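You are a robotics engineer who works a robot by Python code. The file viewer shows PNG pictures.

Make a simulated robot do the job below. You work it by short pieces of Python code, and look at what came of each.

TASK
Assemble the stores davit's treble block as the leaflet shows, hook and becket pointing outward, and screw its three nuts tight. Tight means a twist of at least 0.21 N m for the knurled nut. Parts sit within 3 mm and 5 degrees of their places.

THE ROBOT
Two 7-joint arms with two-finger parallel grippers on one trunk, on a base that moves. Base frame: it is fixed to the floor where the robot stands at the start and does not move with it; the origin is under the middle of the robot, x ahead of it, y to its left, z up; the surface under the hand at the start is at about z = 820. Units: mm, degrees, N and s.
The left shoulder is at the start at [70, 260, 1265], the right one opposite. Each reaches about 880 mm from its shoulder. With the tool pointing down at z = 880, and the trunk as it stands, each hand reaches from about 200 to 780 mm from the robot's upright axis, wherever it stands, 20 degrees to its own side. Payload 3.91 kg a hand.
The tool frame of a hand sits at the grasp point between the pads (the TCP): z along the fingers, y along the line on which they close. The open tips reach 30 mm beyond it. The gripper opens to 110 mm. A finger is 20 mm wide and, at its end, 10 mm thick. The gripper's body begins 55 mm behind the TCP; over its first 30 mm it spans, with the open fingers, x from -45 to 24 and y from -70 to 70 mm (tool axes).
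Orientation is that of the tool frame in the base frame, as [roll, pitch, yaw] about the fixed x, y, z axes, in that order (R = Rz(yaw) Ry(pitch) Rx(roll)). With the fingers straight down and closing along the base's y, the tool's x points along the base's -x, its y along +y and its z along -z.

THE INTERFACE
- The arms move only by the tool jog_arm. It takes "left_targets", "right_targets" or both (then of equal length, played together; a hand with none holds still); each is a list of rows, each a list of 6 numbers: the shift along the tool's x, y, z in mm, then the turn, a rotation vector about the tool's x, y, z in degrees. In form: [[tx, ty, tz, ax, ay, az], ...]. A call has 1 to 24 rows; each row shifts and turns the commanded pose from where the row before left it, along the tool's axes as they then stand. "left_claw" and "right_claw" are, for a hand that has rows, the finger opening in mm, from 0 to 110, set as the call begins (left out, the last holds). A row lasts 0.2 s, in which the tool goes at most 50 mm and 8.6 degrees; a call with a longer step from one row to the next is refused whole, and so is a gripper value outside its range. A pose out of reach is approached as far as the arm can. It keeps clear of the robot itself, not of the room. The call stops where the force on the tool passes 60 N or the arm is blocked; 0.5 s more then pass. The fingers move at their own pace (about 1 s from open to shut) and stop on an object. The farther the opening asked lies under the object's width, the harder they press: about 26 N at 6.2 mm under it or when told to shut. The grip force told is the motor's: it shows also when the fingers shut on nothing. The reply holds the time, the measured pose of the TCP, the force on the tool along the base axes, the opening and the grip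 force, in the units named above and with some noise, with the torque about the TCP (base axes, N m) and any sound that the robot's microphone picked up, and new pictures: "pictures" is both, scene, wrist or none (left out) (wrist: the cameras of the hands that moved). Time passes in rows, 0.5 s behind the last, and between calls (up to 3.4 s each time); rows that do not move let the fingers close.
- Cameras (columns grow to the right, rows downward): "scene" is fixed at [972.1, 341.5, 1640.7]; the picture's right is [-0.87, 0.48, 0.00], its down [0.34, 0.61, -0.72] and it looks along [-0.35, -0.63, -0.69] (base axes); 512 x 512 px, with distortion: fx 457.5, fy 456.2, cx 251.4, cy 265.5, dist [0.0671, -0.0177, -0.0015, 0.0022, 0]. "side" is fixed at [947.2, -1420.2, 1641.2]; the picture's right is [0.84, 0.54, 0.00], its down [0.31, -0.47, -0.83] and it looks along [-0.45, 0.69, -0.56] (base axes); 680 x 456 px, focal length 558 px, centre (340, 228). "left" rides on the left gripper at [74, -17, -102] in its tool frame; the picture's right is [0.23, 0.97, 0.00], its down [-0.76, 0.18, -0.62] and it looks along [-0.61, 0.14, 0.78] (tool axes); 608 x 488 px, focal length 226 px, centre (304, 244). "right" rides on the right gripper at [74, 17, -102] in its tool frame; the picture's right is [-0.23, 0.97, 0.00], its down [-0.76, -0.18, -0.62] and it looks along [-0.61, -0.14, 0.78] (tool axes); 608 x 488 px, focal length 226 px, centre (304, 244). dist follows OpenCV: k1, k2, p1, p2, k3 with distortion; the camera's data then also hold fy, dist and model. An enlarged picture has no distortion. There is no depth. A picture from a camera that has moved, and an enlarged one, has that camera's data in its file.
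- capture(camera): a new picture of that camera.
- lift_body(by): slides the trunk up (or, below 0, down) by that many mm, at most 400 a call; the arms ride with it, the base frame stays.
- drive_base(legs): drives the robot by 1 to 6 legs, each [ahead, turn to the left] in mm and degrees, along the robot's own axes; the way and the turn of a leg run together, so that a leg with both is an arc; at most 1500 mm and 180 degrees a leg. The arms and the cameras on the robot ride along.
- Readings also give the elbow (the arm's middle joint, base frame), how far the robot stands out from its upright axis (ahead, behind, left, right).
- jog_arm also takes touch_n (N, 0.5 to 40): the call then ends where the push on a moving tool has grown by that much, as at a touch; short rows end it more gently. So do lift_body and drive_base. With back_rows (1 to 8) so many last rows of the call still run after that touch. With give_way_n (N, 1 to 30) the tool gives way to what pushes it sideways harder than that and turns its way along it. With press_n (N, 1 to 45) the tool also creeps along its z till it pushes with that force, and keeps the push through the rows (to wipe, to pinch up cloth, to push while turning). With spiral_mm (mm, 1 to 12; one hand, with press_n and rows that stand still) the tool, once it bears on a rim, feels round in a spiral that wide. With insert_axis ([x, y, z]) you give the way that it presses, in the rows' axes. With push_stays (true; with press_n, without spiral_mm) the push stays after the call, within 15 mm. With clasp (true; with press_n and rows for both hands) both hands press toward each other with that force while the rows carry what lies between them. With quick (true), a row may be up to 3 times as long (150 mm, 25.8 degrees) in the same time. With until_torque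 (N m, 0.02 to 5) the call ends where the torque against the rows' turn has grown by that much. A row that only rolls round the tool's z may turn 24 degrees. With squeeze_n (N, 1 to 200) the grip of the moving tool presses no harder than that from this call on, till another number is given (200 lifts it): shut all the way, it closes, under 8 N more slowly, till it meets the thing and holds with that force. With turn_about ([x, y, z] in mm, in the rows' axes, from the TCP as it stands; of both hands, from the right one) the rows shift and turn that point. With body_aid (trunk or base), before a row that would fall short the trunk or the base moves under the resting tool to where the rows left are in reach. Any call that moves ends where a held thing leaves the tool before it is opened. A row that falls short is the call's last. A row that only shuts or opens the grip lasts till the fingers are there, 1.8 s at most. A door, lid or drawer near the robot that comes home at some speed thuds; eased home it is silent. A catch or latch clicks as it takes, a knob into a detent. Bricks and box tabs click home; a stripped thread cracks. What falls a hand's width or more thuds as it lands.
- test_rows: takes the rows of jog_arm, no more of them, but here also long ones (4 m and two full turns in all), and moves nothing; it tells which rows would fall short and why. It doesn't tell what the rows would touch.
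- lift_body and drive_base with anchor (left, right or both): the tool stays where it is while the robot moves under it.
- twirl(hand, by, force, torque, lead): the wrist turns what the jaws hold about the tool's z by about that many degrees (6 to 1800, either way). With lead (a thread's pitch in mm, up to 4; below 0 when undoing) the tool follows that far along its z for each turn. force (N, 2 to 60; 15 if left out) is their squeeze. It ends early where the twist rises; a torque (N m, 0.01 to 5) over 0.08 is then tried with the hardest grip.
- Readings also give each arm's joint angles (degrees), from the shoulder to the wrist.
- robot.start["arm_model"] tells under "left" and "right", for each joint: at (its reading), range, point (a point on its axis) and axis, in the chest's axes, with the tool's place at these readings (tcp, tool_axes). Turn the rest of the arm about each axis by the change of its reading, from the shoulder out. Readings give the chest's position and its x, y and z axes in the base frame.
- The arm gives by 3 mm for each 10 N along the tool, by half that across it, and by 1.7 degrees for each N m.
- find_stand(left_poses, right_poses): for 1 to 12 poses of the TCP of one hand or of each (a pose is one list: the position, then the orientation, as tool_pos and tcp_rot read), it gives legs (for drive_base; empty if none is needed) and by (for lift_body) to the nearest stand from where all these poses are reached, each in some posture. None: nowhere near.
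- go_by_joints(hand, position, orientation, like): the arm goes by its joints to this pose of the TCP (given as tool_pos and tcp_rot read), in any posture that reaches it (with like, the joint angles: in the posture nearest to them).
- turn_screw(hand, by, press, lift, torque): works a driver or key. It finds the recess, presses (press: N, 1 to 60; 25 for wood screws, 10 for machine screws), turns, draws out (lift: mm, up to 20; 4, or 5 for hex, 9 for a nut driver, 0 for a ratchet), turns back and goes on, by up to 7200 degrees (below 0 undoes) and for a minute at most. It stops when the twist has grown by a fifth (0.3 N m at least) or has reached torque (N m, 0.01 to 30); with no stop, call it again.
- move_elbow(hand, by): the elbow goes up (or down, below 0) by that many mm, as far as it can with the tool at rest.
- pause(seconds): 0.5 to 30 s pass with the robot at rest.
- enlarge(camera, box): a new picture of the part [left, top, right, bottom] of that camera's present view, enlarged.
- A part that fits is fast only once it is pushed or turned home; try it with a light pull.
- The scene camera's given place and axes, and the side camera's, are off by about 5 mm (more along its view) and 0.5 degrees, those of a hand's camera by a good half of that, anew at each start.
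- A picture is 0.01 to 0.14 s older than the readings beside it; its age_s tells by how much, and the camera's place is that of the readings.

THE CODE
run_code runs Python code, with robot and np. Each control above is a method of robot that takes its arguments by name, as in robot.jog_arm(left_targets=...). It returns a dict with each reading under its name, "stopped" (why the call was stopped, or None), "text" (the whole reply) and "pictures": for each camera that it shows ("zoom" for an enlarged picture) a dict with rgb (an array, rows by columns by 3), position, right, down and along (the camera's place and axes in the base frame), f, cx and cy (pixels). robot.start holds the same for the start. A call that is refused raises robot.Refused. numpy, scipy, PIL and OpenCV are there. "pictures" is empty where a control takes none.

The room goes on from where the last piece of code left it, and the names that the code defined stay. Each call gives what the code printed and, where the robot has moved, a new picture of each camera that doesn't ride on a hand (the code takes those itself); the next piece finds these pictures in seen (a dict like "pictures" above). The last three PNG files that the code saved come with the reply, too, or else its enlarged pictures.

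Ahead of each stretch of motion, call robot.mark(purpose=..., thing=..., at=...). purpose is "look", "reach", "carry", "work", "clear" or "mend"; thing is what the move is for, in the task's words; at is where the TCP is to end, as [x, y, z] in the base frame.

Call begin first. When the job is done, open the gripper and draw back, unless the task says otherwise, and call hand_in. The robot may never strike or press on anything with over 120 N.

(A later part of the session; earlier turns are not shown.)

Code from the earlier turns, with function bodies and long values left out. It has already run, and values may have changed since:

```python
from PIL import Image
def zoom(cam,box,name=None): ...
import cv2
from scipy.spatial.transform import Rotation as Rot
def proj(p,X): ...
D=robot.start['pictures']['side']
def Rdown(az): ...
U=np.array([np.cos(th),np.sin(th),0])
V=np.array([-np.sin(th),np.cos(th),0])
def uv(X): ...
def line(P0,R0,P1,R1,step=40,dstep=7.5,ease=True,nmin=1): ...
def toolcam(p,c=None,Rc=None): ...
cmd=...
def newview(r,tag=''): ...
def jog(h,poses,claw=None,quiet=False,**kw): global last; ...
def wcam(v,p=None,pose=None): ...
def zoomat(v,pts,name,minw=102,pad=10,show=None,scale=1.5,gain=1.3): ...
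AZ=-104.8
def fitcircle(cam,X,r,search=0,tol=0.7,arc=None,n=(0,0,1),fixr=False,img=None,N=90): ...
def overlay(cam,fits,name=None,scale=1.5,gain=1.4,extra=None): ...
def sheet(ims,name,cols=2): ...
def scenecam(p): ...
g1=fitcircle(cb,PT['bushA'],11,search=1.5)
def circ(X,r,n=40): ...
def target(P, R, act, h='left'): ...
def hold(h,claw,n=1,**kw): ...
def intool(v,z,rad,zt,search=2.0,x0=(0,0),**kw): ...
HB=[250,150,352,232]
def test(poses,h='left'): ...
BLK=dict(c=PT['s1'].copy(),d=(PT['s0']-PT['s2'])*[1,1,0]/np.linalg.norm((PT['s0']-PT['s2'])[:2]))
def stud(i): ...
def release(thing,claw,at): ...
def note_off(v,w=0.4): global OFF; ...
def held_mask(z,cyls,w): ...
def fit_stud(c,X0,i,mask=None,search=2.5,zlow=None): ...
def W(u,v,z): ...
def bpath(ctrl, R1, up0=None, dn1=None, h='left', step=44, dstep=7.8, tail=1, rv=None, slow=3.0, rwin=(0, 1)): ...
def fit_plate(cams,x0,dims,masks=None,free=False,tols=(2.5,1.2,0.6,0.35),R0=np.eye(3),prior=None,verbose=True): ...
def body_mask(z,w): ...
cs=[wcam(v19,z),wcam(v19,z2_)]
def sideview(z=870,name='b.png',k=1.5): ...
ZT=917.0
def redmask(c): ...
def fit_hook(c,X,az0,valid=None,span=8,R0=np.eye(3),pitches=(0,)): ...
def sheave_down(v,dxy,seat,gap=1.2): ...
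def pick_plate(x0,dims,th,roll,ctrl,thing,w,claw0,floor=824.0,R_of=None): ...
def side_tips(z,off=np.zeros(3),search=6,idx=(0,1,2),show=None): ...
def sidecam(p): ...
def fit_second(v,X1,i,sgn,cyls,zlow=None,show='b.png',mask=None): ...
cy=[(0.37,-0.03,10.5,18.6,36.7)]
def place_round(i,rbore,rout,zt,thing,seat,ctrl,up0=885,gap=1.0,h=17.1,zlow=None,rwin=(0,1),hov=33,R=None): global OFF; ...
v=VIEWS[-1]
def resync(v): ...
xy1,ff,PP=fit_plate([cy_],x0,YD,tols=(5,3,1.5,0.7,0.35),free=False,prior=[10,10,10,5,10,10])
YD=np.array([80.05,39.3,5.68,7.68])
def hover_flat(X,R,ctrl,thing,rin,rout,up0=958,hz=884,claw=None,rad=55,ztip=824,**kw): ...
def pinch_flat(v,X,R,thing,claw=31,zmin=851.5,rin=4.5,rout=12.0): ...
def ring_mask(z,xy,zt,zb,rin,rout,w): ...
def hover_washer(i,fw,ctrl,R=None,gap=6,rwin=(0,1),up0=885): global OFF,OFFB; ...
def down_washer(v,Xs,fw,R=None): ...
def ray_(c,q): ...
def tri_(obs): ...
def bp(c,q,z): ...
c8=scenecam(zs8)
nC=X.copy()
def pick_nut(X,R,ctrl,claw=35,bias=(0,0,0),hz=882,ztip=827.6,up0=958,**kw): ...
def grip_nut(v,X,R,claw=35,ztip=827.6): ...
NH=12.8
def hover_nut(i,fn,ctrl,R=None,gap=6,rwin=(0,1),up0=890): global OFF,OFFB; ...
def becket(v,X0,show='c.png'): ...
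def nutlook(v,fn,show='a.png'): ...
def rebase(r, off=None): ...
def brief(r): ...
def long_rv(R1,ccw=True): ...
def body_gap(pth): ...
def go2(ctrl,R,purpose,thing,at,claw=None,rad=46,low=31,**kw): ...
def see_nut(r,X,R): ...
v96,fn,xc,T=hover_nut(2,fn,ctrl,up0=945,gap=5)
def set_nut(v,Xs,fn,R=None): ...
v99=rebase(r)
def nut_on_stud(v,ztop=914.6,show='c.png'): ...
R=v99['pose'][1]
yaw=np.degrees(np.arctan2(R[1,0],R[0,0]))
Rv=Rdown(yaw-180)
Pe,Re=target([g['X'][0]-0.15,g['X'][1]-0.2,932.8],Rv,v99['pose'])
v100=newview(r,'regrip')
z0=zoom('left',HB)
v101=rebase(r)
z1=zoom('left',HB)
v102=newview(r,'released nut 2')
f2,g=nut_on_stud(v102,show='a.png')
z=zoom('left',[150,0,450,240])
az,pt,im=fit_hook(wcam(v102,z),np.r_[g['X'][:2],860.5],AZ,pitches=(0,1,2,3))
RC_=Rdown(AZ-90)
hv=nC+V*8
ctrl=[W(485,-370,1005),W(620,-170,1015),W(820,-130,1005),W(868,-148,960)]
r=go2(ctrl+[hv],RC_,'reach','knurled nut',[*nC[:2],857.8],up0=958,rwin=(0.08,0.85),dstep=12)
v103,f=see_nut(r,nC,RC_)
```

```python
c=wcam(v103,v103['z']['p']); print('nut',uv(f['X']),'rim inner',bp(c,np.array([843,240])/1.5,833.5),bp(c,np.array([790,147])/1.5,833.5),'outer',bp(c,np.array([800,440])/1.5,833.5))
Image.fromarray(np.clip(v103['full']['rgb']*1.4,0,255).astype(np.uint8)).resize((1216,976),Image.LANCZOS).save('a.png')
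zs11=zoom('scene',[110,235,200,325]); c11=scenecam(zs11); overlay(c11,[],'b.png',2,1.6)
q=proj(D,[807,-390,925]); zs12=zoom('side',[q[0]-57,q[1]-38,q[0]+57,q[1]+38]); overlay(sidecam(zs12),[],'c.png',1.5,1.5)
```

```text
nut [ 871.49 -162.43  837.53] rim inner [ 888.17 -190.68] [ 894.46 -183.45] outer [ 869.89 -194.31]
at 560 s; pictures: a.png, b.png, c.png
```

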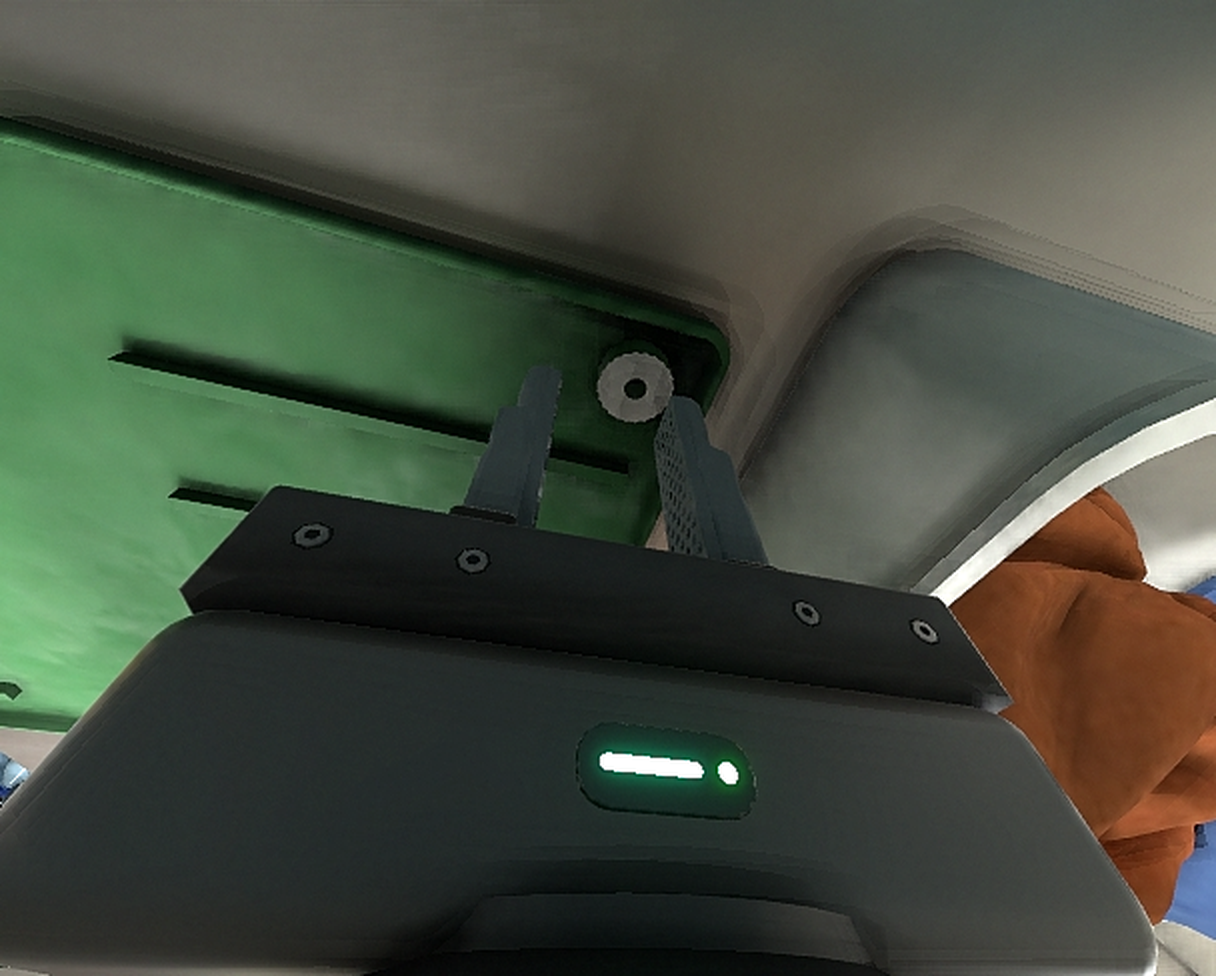

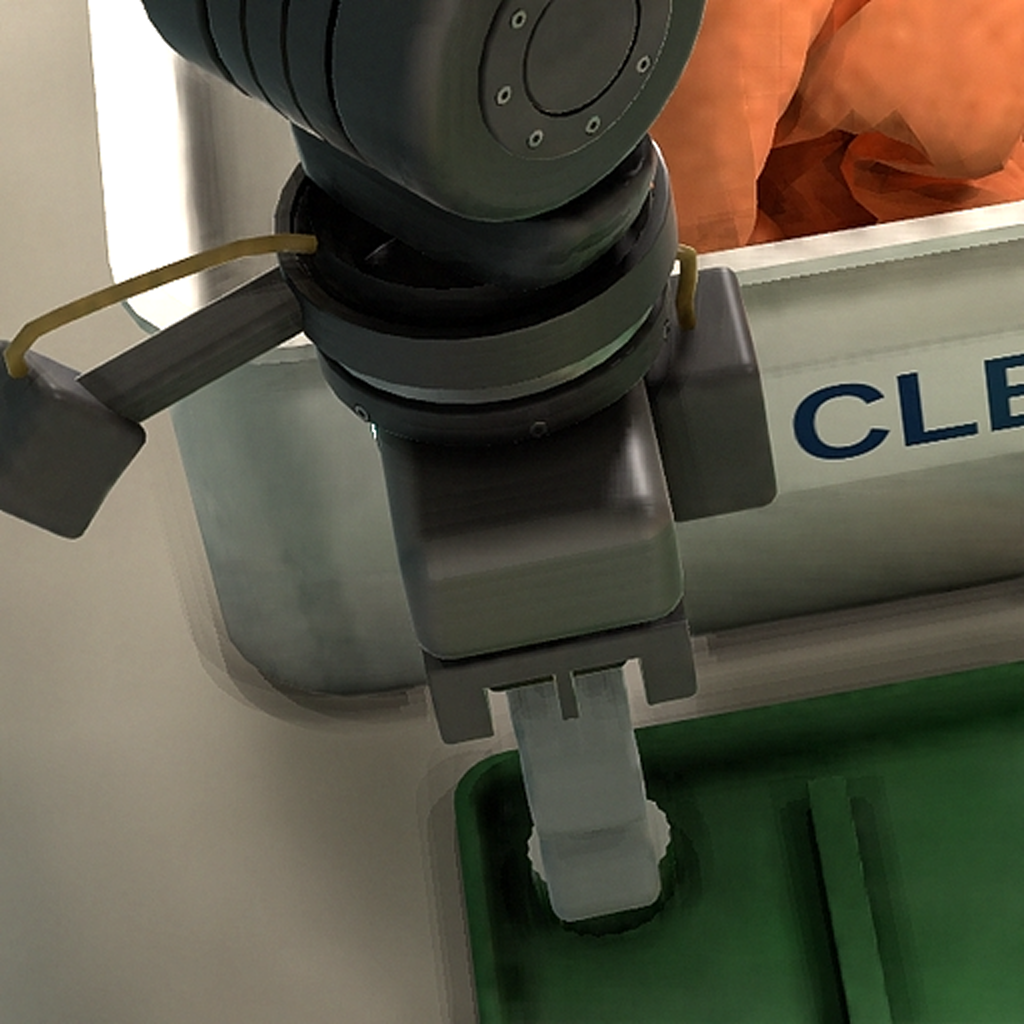

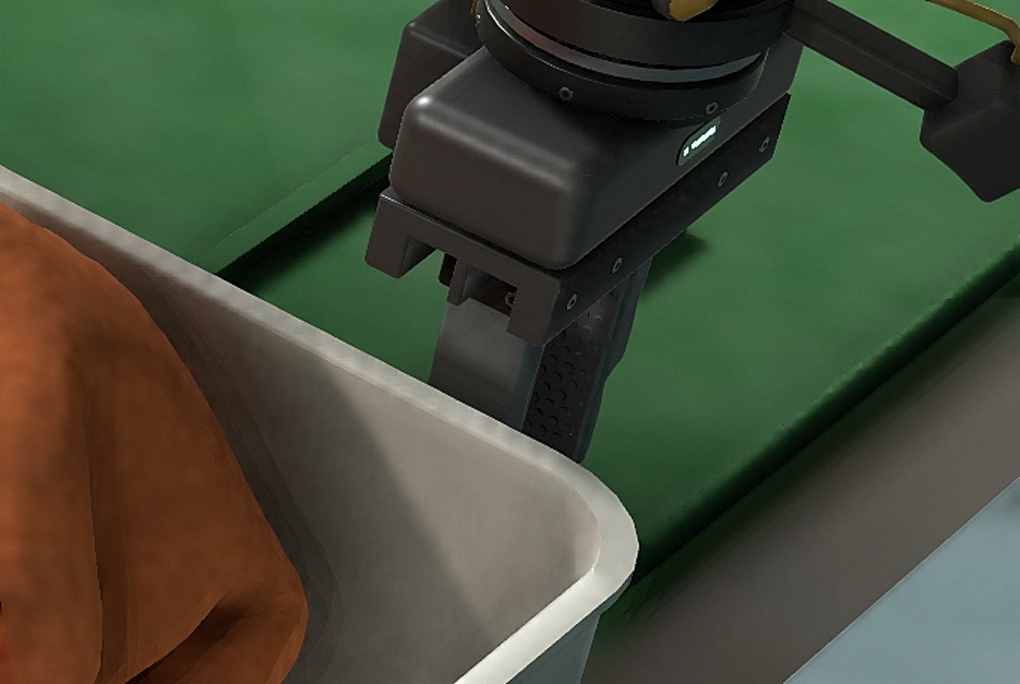

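```python
cf=wcam(v103)
for z_ in (926,928,930,932,934):
    print(z_,'wrist',[bp(cf,np.array(q)/2,z_) for q in ((930,592),(1000,530),(1080,467))],'scene',[bp(c8,np.array(q)/2,z_)[1].round(1) for q in ((285,472),(600,416))],'side',[bp(sidecam(zs12),np.array(q)/1.5,z_) for q in ((250,295),(540,443))])
```

```text
926 wrist [array([ 879.96, -228.08]), array([ 900.97, -228.42]), array([ 918.12, -230.26])] scene [np.float64(-226.4), np.float64(-226.7)] side [array([ 831.17, -223.63]), array([ 907.23, -224.68])]
928 wrist [array([ 881.88, -225.3 ]), array([ 902.27, -225.63]), array([ 918.92, -227.42])] scene [np.float64(-224.2), np.float64(-224.5)] side [array([ 832.37, -226.23]), array([ 908.21, -227.27])]
930 wrist [array([ 883.8 , -222.52]), array([ 903.58, -222.84]), array([ 919.71, -224.58])] scene [np.float64(-222.0), np.float64(-222.3)] side [array([ 833.57, -228.83]), array([ 909.19, -229.87])]
932 wrist [array([ 885.73, -219.75]), array([ 904.88, -220.05]), array([ 920.51, -221.74])] scene [np.float64(-219.8), np.float64(-220.1)] side [array([ 834.76, -231.43]), array([ 910.18, -232.47])]
934 wrist [array([ 887.65, -216.97]), array([ 906.18, -217.27]), array([ 921.31, -218.9 ])] scene [np.float64(-217.6), np.float64(-217.9)] side [array([ 835.96, -234.03]), array([ 911.16, -235.06])]
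at 560 s; pictures: none, as the robot has not moved
```

```python
X=f['X']+V*0.4
Pe,Re=target([*X[:2],857.9],RC_,v103['pose']); P0,R0=cmd['left']; Pm_=Pe+[0,0,16]
r=jog('left',line(P0,R0,Pm_,Re,step=6,ease=False)+line(Pm_,Re,Pe,Re,step=5.5,ease=False)[1:],claw=32.2+0.0,touch_n=3)
v104=newview(r,'at nut C'); print(v104['pose'][0])
if r['stopped']: resync(v104)
zt=v104['pose'][0][2]-X[2]; z=zoom('left',HB); fn,c=intool(v104,z,4.33,zt,tol=0.4,search=3); print(fn['X'],fn['r'],fn['frac']); overlay(c,[fn],'b.png',1.5,1.6)
assert not r['stopped']
r=hold('left',0); v105=newview(r,'grip nut C'); zt=0.5*(v105['pose'][0][2]+v104['pose'][0][2])-X[2]
z=zoom('left',HB); fn,c=intool(v105,z,4.33,zt,tol=0.4); print(fn['X'],fn['r'],fn['frac']); overlay(c,[fn],'a.png',1.5,1.6); print(v105['pose'][0]-cmd['left'][0])
```

```text
t=561.8 n=6 stop=stopped in row 6 (left hand): the force on the tool changed by as much as was asked; the commanded pose now lies on the row's line, as far along as the tool got pos=[ 806.2 -365.9  866.6] err=[-0.92  1.01 11.72] rerr=[-0.02  0.04  0.64] F=[-0.2, -0.3, 0.8] M=[0.0, 0.01, 0.02] w=32.0 g=0.7 q=[80.5, 33.0, -121.9, 41.9, -57.6, 20.7, -37.4] cz=1304.7
    ["left joints allow a turn about the tool's z of: [150.0, -250.0]", "stopped in row 6 (left hand): the force on the tool changed by as much as was asked; the commanded pose now lies on the row's line, as far along as the tool got"]
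[ 805.93 -365.65  866.94]
[ 1.09 -0.89 29.42] 4.346241616700665 1.0
Traceback (most recent call last):
  File "code151", line 7, in <module>
    assert not r['stopped']
           ^^^^^^^^^^^^^^^^
AssertionError
at 562 s; pictures: scene, side, b.png
```

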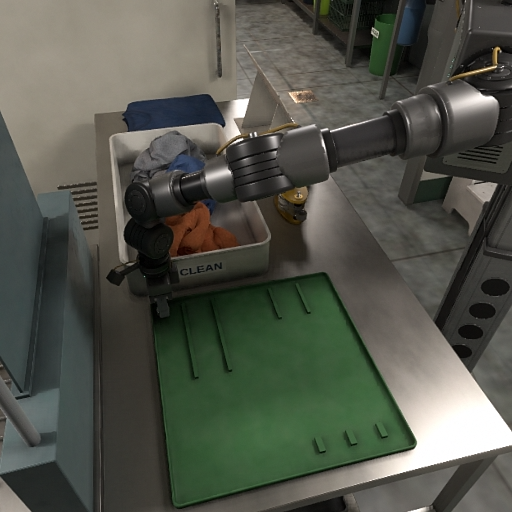

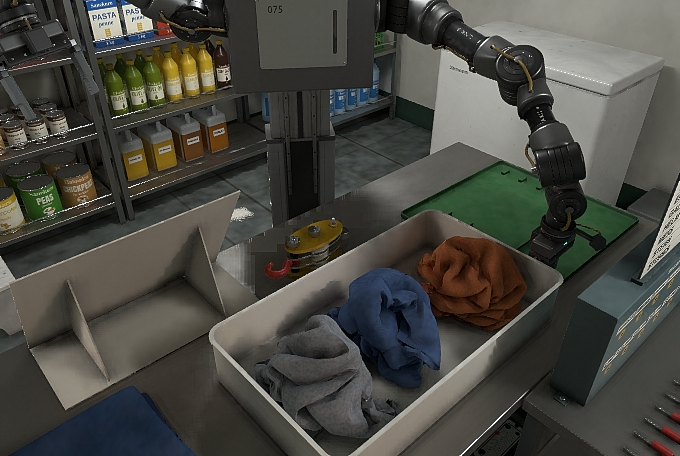

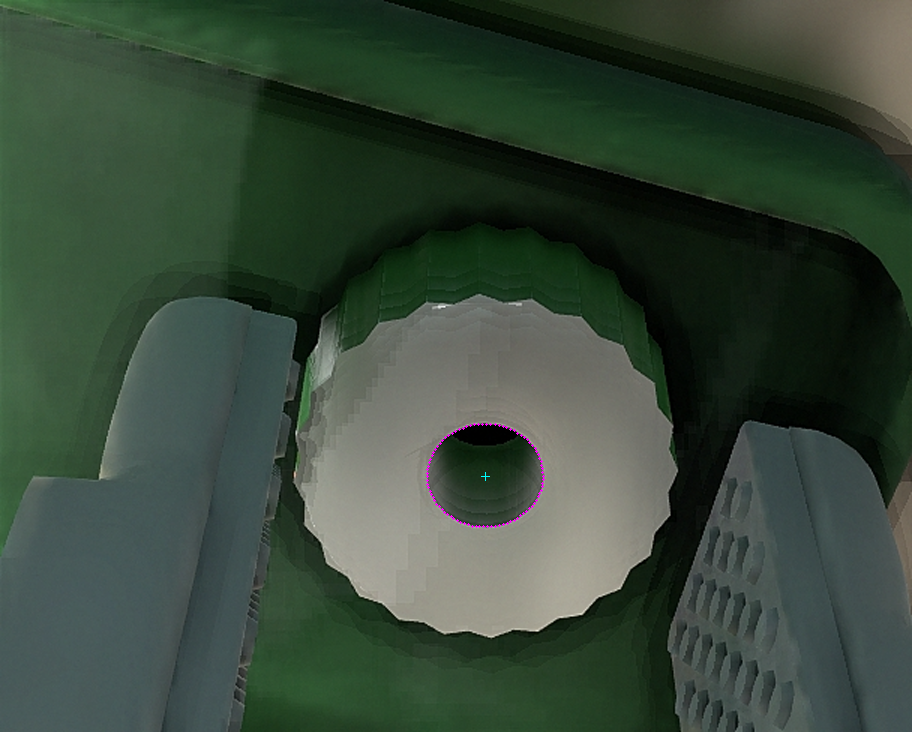

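```python
z=zoom('left',[300,150,402,232]); ct_=toolcam(z); ct_['rgb']=z['rgb']; w=32.0
ex=np.array([[x,y,30] for x in np.linspace(-10,10,11) for y in (w/2,w/2+10)]+[[10,y,30] for y in np.linspace(w/2,w/2+10,8)])
overlay(ct_,[],'a.png',2,2.6,extra=ex)
z=zoom('left',[245,160,315,216]); ct2=toolcam(z); ct2['rgb']=z['rgb']
overlay(ct2,[],'b.png',2,1.8,extra=np.r_[ex*[1,-1,1],circ(fn['X'],14.4)])
print(uv(v104['pose'][0]),np.degrees(Rot.from_matrix(v104['pose'][1]@RC_.T).as_rotvec()))
```

```text
[ 869.89 -162.86  866.94] [-0.02  0.04  0.24]
at 562 s; pictures: a.png, b.png
```

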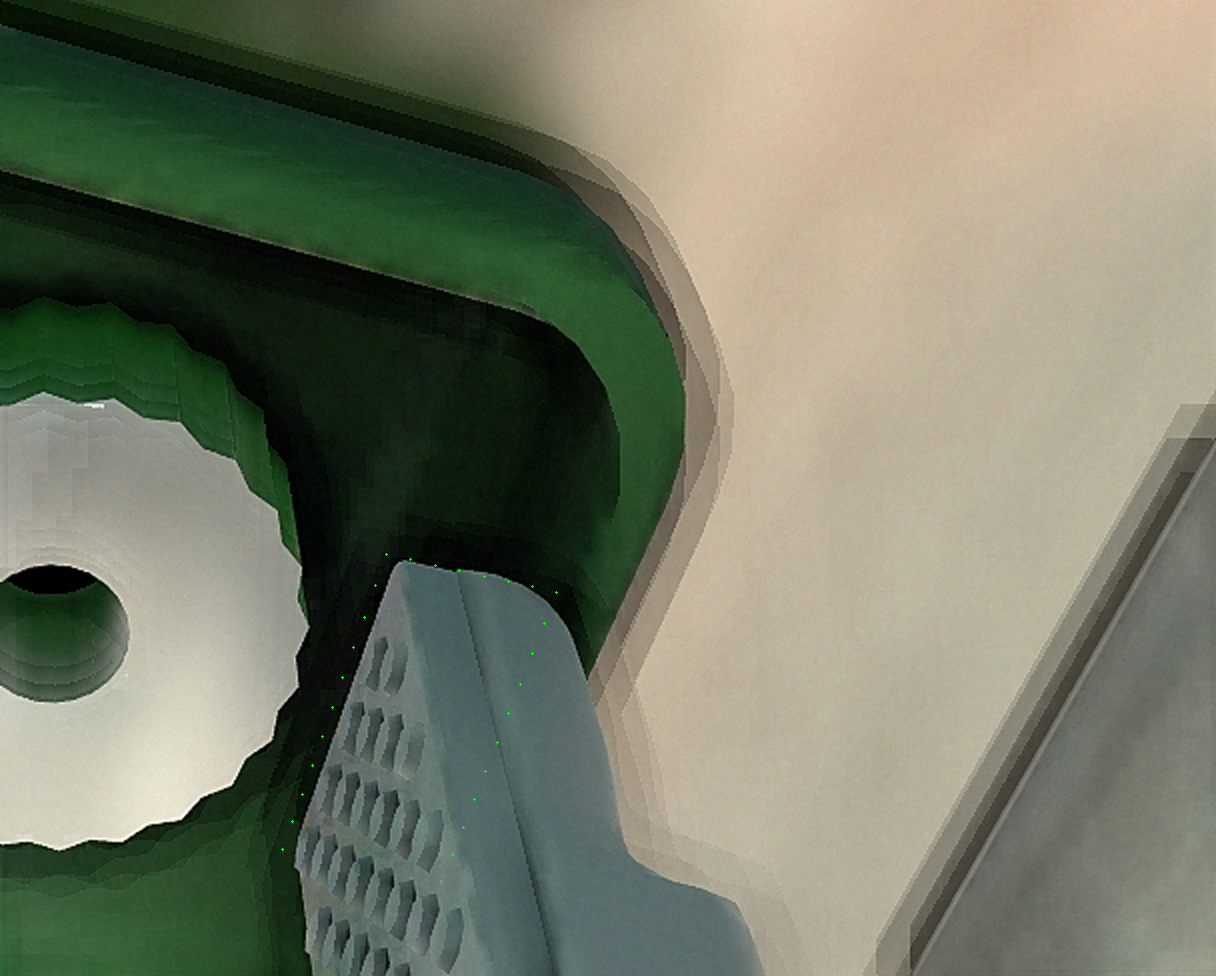

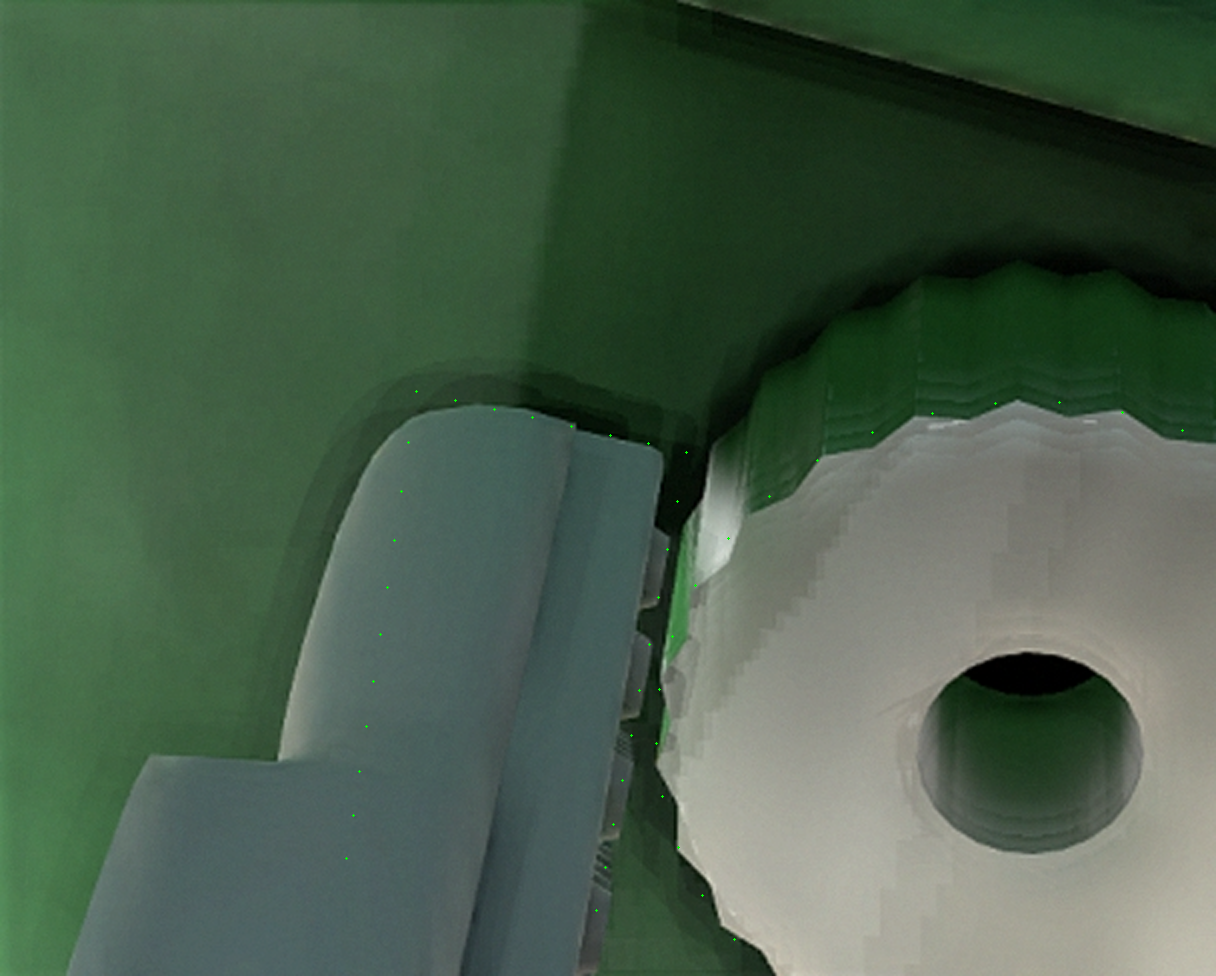

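```python
P0,R0=cmd['left']; P1=P0+V*1.2+U*0.6+[0,0,0.3]; Pe=P1+U*0.3+[0,0,-9.2]
r=jog('left',[(P0,R0),(P1,R0),(P1+[0,0,-1],R0)]+line(P1+[0,0,-1],R0,Pe,R0,step=3,ease=False)[1:],touch_n=3)
v104b=newview(r,'at nut C'); print(v104b['pose'][0],uv(v104b['pose'][0]))
if r['stopped']: resync(v104b)
zt=v104b['pose'][0][2]-837.53; z=zoom('left',HB); fn,c=intool(v104b,z,4.33,zt,tol=0.4,search=3); print(fn['X'],fn['r'],fn['frac']); overlay(c,[fn],'b.png',1.5,1.6)
if zt<23:
    r=hold('left',0); v105=newview(r,'grip nut C'); zt=0.5*(v105['pose'][0][2]+v104b['pose'][0][2])-837.53
    z=zoom('left',HB); fn,c=intool(v105,z,4.33,zt,tol=0.4); print(fn['X'],fn['r'],fn['frac']); overlay(c,[fn],'a.png',1.5,1.6); print(v105['pose'][0]-cmd['left'][0])
```

```text
t=563.3 n=5 stop=None pos=[ 808.2 -364.2  856. ] err=[-0.08  1.76  0.98] rerr=[0.08 0.02 0.54] F=[0.1, 0.2, -0.2] M=[0.01, 0.02, 0.0] w=32.0 g=0.0 q=[79.0, 31.9, -122.6, 39.1, -56.5, 22.0, -38.1] cz=1304.8
    ["left joints allow a turn about the tool's z of: [150.0, -260.0]"]
[ 808.19 -364.41  856.08] [ 871.79 -161.11  856.08]
[-0.13  0.68 18.55] 4.34690756242655 1.0
t=563.8 n=1 stop=None pos=[ 807.1 -364.9  856. ] err=[-1.18  1.06  0.98] rerr=[0.08 0.02 0.54] F=[-0.2, -0.1, -0.3] M=[-0.01, 0.01, -0.01] w=27.8 g=25.9 q=[79.1, 31.9, -122.6, 39.1, -56.5, 22.0, -38.1] cz=1304.8
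    ["left joints allow a turn about the tool's z of: [150.0, -260.0]"]
[ 0.17 -0.15 18.77] 4.324783413702226 1.0
[-0.46  1.18  1.5 ]
at 564 s; pictures: scene, side, b.png, a.png
```

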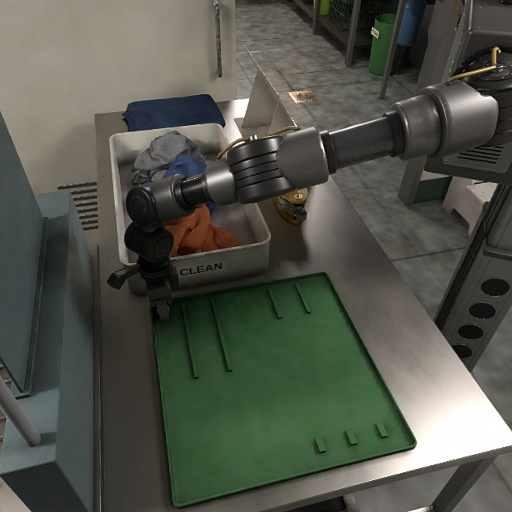

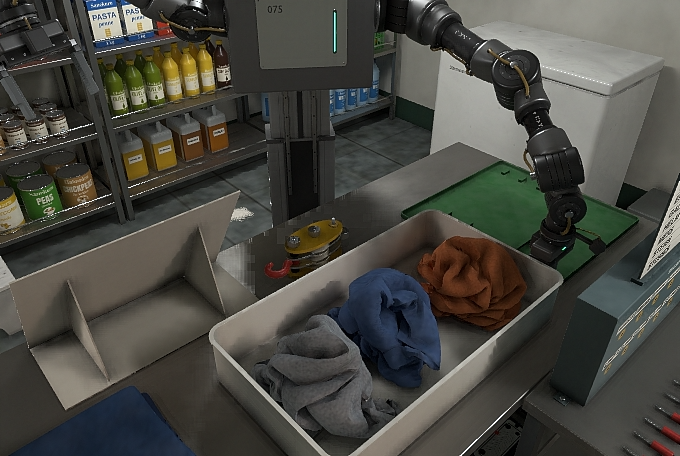

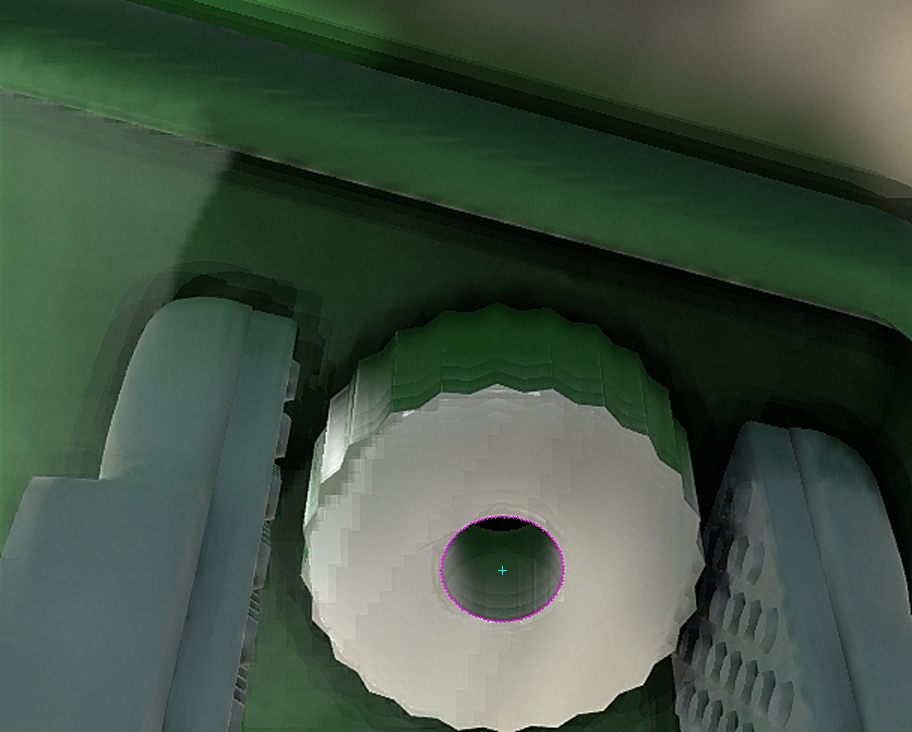

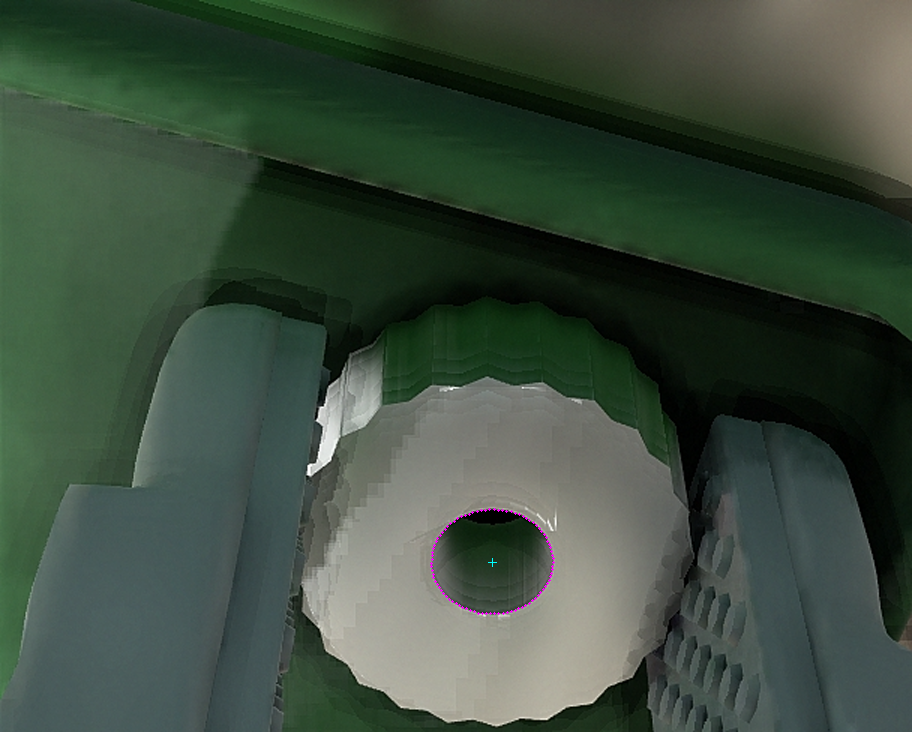

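```python
z=v105['z']['held']=zoom('left',HB); fn,c=intool(v105,z,4.33,19.1,tol=0.4); print(fn['X'],fn['r'])
OFFB=np.array([1.5,-2.0,1.0]); OFF=OFFB.copy(); zb=19.1+NH; RA=Rdown(AZ)
Ph=stud(0)+[0,0,zb+7]
ctrl=[W(860,-138,985),W(690,-130,1015),W(520,-290,1008)]
r=go2(ctrl+[Ph+V*18+[0,0,24],Ph],RA,'carry','knurled nut',[*stud(0)[:2],940.0],up0=905,rwin=(0.15,0.9),rad=28,low=zb+0.5,dstep=8.4)
v106=newview(r,'hover stud nut'); print(v106['pose'][0]-cmd['left'][0]); note_off(v106)
z=zoom('left',HB); v106['z']['held']=z; fn,c=intool(v106,z,4.33,19.1,tol=0.4); print('in tool',fn['X'],fn['r'],fn['frac'])
v=v106; cy=[(fn['X'][0],fn['X'][1],15,19.1,zb)]
zs_=[zoom('left',[215,120,395,264])]; cs=[wcam(v,z) for z in zs_]; ms=[]
for z,c_ in zip(zs_,cs):
    m=body_mask(z,v['w'])|held_mask(z,cy,v['w'])
    for k in range(3): cv2.fillConvexPoly(m,cv2.convexHull(proj(c_,np.r_[circ(np.r_[stud(k)[:2],899],14.5),circ(np.r_[stud(k)[:2],903 if k==0 else 916],14.5)]).astype(np.int32)),1)
    ms.append(m)
xc,ff,_=fit_plate(cs,np.r_[BLK['c'][:2],899.0,76.3,0,0],YD,ms,tols=(2.5,1.2,0.6,0.35),prior=[3,3,0.7,0.3,0.15,0.15])
overlay(cs[0],ff,'a.png',2,1.6); print('by cheek',xc[:2]+60*np.array([np.cos(np.radians(xc[3])),np.sin(np.radians(xc[3]))]))
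z=zoomat(v,[stud(1)],'s1'); c=wcam(v,z); g1=fit_stud(c,stud(1),1,body_mask(z,v['w'])|held_mask(z,cy,v['w']),2.5); print('tip 1',g1['X'],g1['sc'],g1['frac'],'-> s0',g1['X']+60*BLK['d']); overlay(c,[g1],'b.png',2,1.6)
c=wcam(v,v['z']['held']); fwz=fitcircle(c,np.r_[stud(0)[:2],901.1],12,search=2.5,tol=0.5,arc=None,fixr=True); print('washer',fwz['X'],fwz['frac']); overlay(c,[fwz],'c.png',1.5,1.6)
print('bore',v['pose'][0]+v['pose'][1]@(fn['X']+[0,0,NH]))
```

```text
[-0.02 -0.1  19.1 ] 4.33596542872439
rows 20 clear (37, 9, 40) body 0.9 every row is in reach
Traceback (most recent call last):
  File "code154", line 5, in <module>
    r=go2(ctrl+[Ph+V*18+[0,0,24],Ph],RA,'carry','knurled nut',[*stud(0)[:2],940.0],up0=905,rwin=(0.15,0.9),rad=28,low=zb+0.5,dstep=8.4)
  File "code140", line 3, in go2
    if not ok or min(cl[1:])<4 or bg<4 or len(pth)>25: raise RuntimeError('NOT MOVED')
                                                       ^^^^^^^^^^^^^^^^^^^^^^^^^^^^^^^
RuntimeError: NOT MOVED
at 564 s; pictures: scene, side, 726_zoom.png
```

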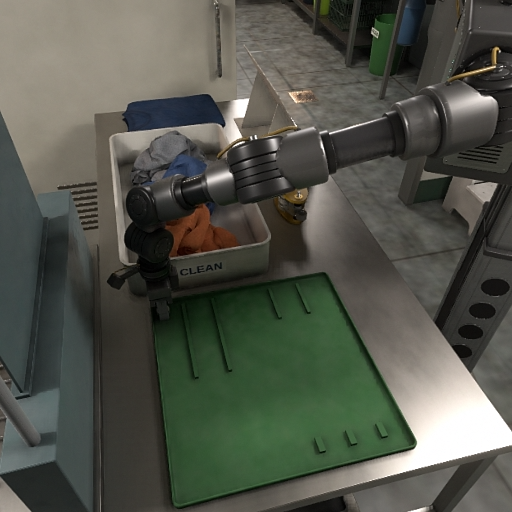

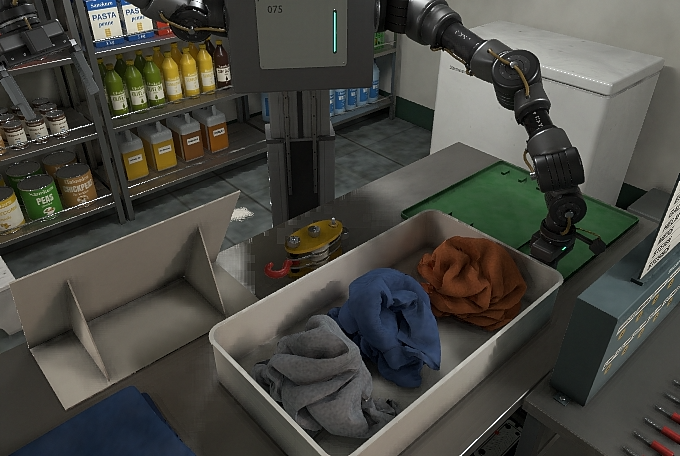

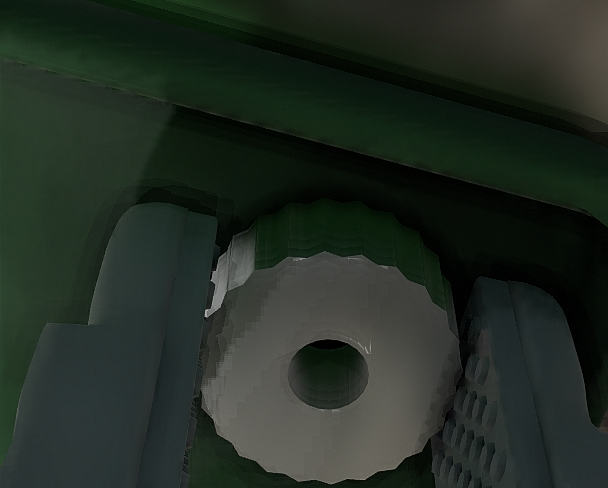

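```python
pth=bpath(ctrl+[Ph+V*18+[0,0,24],Ph],RA,up0=905,rwin=(0.15,0.9),dstep=8.4)
gaps=[body_gap([p]) for p in pth]; print(gaps,[round(p[0][2]) for p in pth[:5]])
ok,t=test(pth); assert ok and min(g for g,p in zip(gaps,pth) if np.linalg.norm((p[0]-pth[0][0])[:2])>0.5)>15
robot.mark(purpose='carry',thing='knurled nut',at=[342.2,-513.7,940.0])
r=jog('left',pth); assert not r['stopped']
v106=newview(r,'hover stud nut'); print(v106['pose'][0]-cmd['left'][0]); note_off(v106)
z=zoom('left',HB); v106['z']['held']=z; fn,c=intool(v106,z,4.33,19.1,tol=0.4); print('in tool',fn['X'],fn['r'],fn['frac'])
v=v106; cy=[(fn['X'][0],fn['X'][1],15,19.1,zb)]
zs_=[zoom('left',[215,120,395,264])]; cs=[wcam(v,z) for z in zs_]; ms=[]
for z,c_ in zip(zs_,cs):
    m=body_mask(z,v['w'])|held_mask(z,cy,v['w'])
    for k in range(3): cv2.fillConvexPoly(m,cv2.convexHull(proj(c_,np.r_[circ(np.r_[stud(k)[:2],899],14.5),circ(np.r_[stud(k)[:2],903 if k==0 else 916],14.5)]).astype(np.int32)),1)
    ms.append(m)
xc,ff,_=fit_plate(cs,np.r_[BLK['c'][:2],899.0,76.3,0,0],YD,ms,tols=(2.5,1.2,0.6,0.35),prior=[3,3,0.7,0.3,0.15,0.15])
overlay(cs[0],ff,'a.png',2,1.6); print('by cheek',xc[:2]+60*np.array([np.cos(np.radians(xc[3])),np.sin(np.radians(xc[3]))]))
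z=zoomat(v,[stud(1)],'s1'); c=wcam(v,z); g1=fit_stud(c,stud(1),1,body_mask(z,v['w'])|held_mask(z,cy,v['w']),2.5); print('tip 1',g1['X'],g1['sc'],g1['frac'],'-> s0',g1['X']+60*BLK['d']); overlay(c,[g1],'b.png',2,1.6)
c=wcam(v,v['z']['held']); fwz=fitcircle(c,np.r_[stud(0)[:2],901.1],12,search=2.5,tol=0.5,arc=None,fixr=True); print('washer',fwz['X'],fwz['frac']); overlay(c,[fwz],'c.png',1.5,1.6)
print('bore',v['pose'][0]+v['pose'][1]@(fn['X']+[0,0,NH]))
```

```text
[np.float64(0.9), np.float64(0.9), np.float64(19.8), np.float64(28.9), np.float64(42.0), np.float64(54.7), np.float64(60.6), np.float64(60.2), np.float64(55.3), np.float64(49.7), np.float64(48.5), np.float64(47.0), np.float64(44.3), np.float64(43.7), np.float64(54.9), np.float64(71.1), np.float64(84.2), np.float64(92.1), np.float64(95.6), np.float64(96.2), np.float64(96.2)] [855, 869, 896, 934, 967]
t=568.1 n=20 stop=None pos=[ 341.9 -512.4  956.8] err=[ 1.26 -0.73  1.9 ] rerr=[0.22 0.05 0.13] F=[0.2, -0.8, -0.7] M=[-0.04, 0.04, 0.02] w=27.8 g=26.5 q=[93.2, 2.9, -111.4, 108.7, -68.9, -3.4, 139.8] cz=1300.0
    ["left joints allow a turn about the tool's z of: [320.0, -30.0]"]
[ 1.6  -1.46  2.22]
in tool [-0.06 -0.09 19.1 ] 4.356292764195222 0.9222222222222223
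plate [ 329.36 -571.99  899.02   76.21    0.01    0.01] dims  inl [38] of [41]
by cheek [ 343.66 -513.72]
tip 1 [ 329.02 -571.28  917.  ] 4.458071433891685 1.0 -> s0 [ 343.06 -512.95  917.  ]
washer [ 343.76 -513.58  901.1 ] 0.5555555555555556
bore [ 342.09 -513.02  925.22]
at 568 s; pictures: scene, side, a.png, b.png, c.png
```

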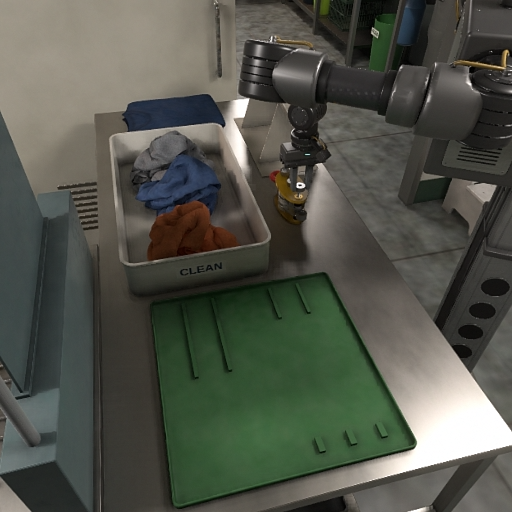

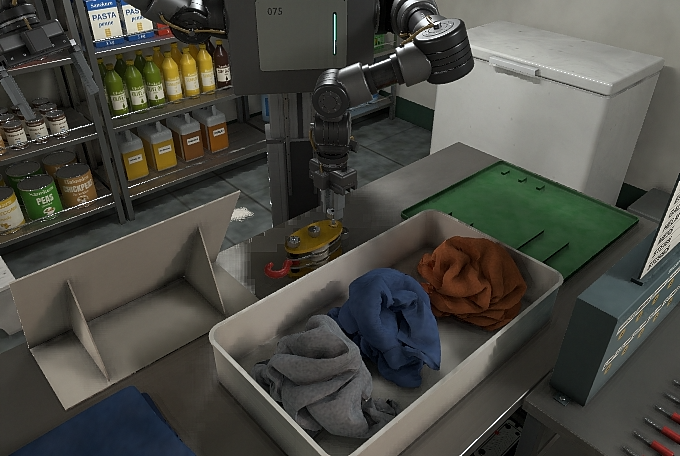

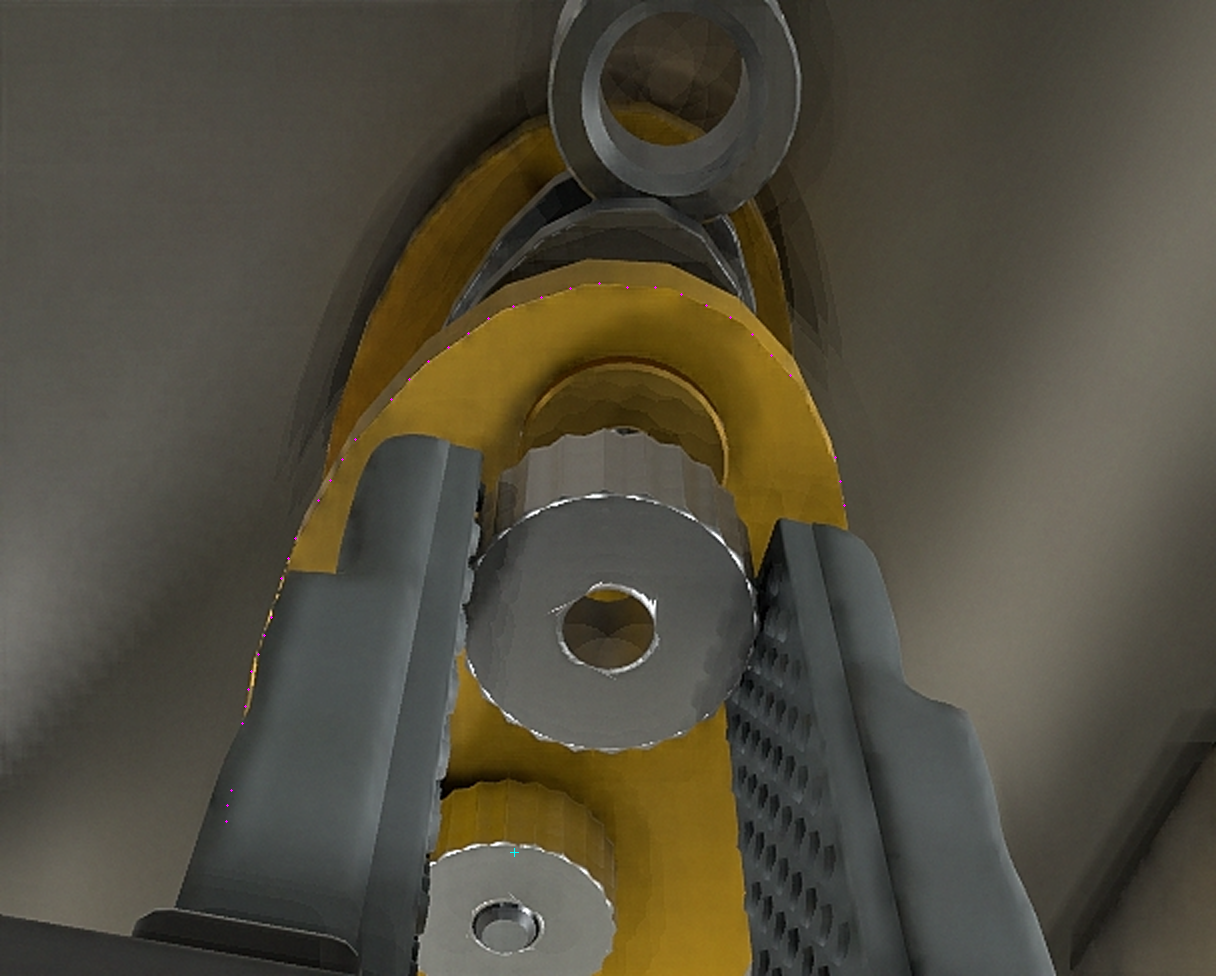

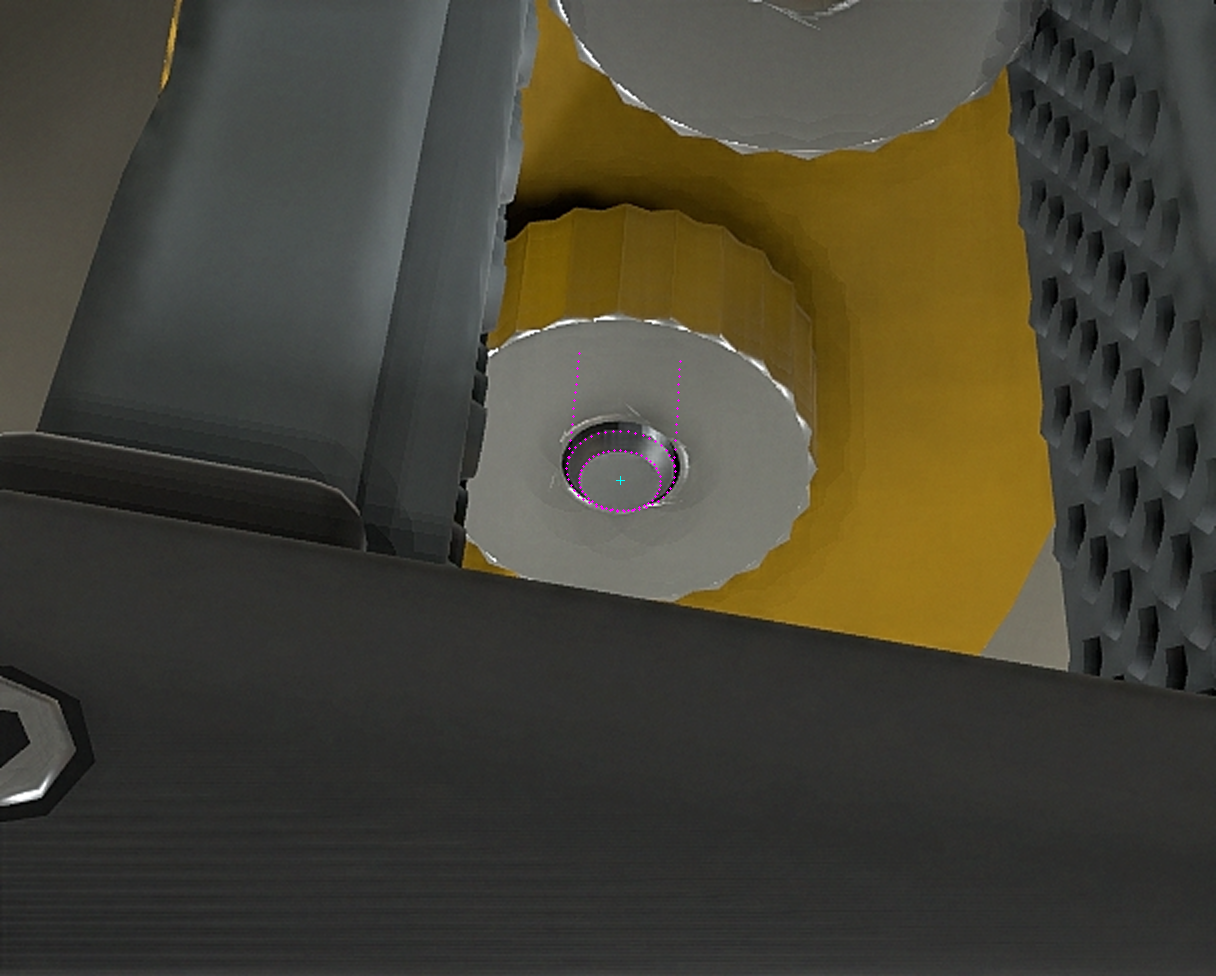

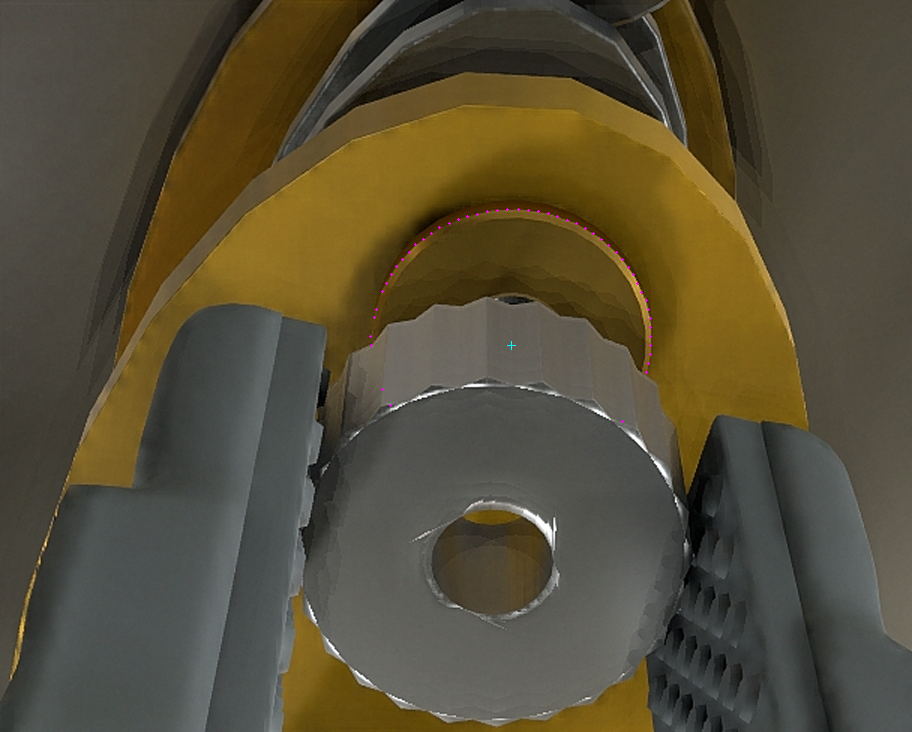

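```python
v107,fn2=set_nut(v106,np.array([343.2,-513.7,ZT]),fn); sideview(z=900);
```

```text
shift [  1.07  -0.54 -19.72]
t=570.4 n=8 stop=stopped in row 8 (left hand): the force on the tool changed by as much as was asked; the commanded pose now lies on the row's line, as far along as the tool got pos=[ 342.6 -513.8  939.5] err=[ 0.9  -1.59  4.32] rerr=[0.46 0.13 0.16] F=[1.4, 0.3, 1.0] M=[0.01, 0.02, 0.01] w=27.7 g=25.9 q=[91.1, 2.6, -112.5, 106.9, -68.2, -5.1, 138.2] cz=1300.0
    ["left joints allow a turn about the tool's z of: [320.0, -30.0]", "stopped in row 8 (left hand): the force on the tool changed by as much as was asked; the commanded pose now lies on the row's line, as far along as the tool got"]
underside at 908.2791908596254
in tool [ 0.33 -0.13 19.1 ] 4.356 0.97
at 570 s; pictures: scene, side, a.png, b.png
```

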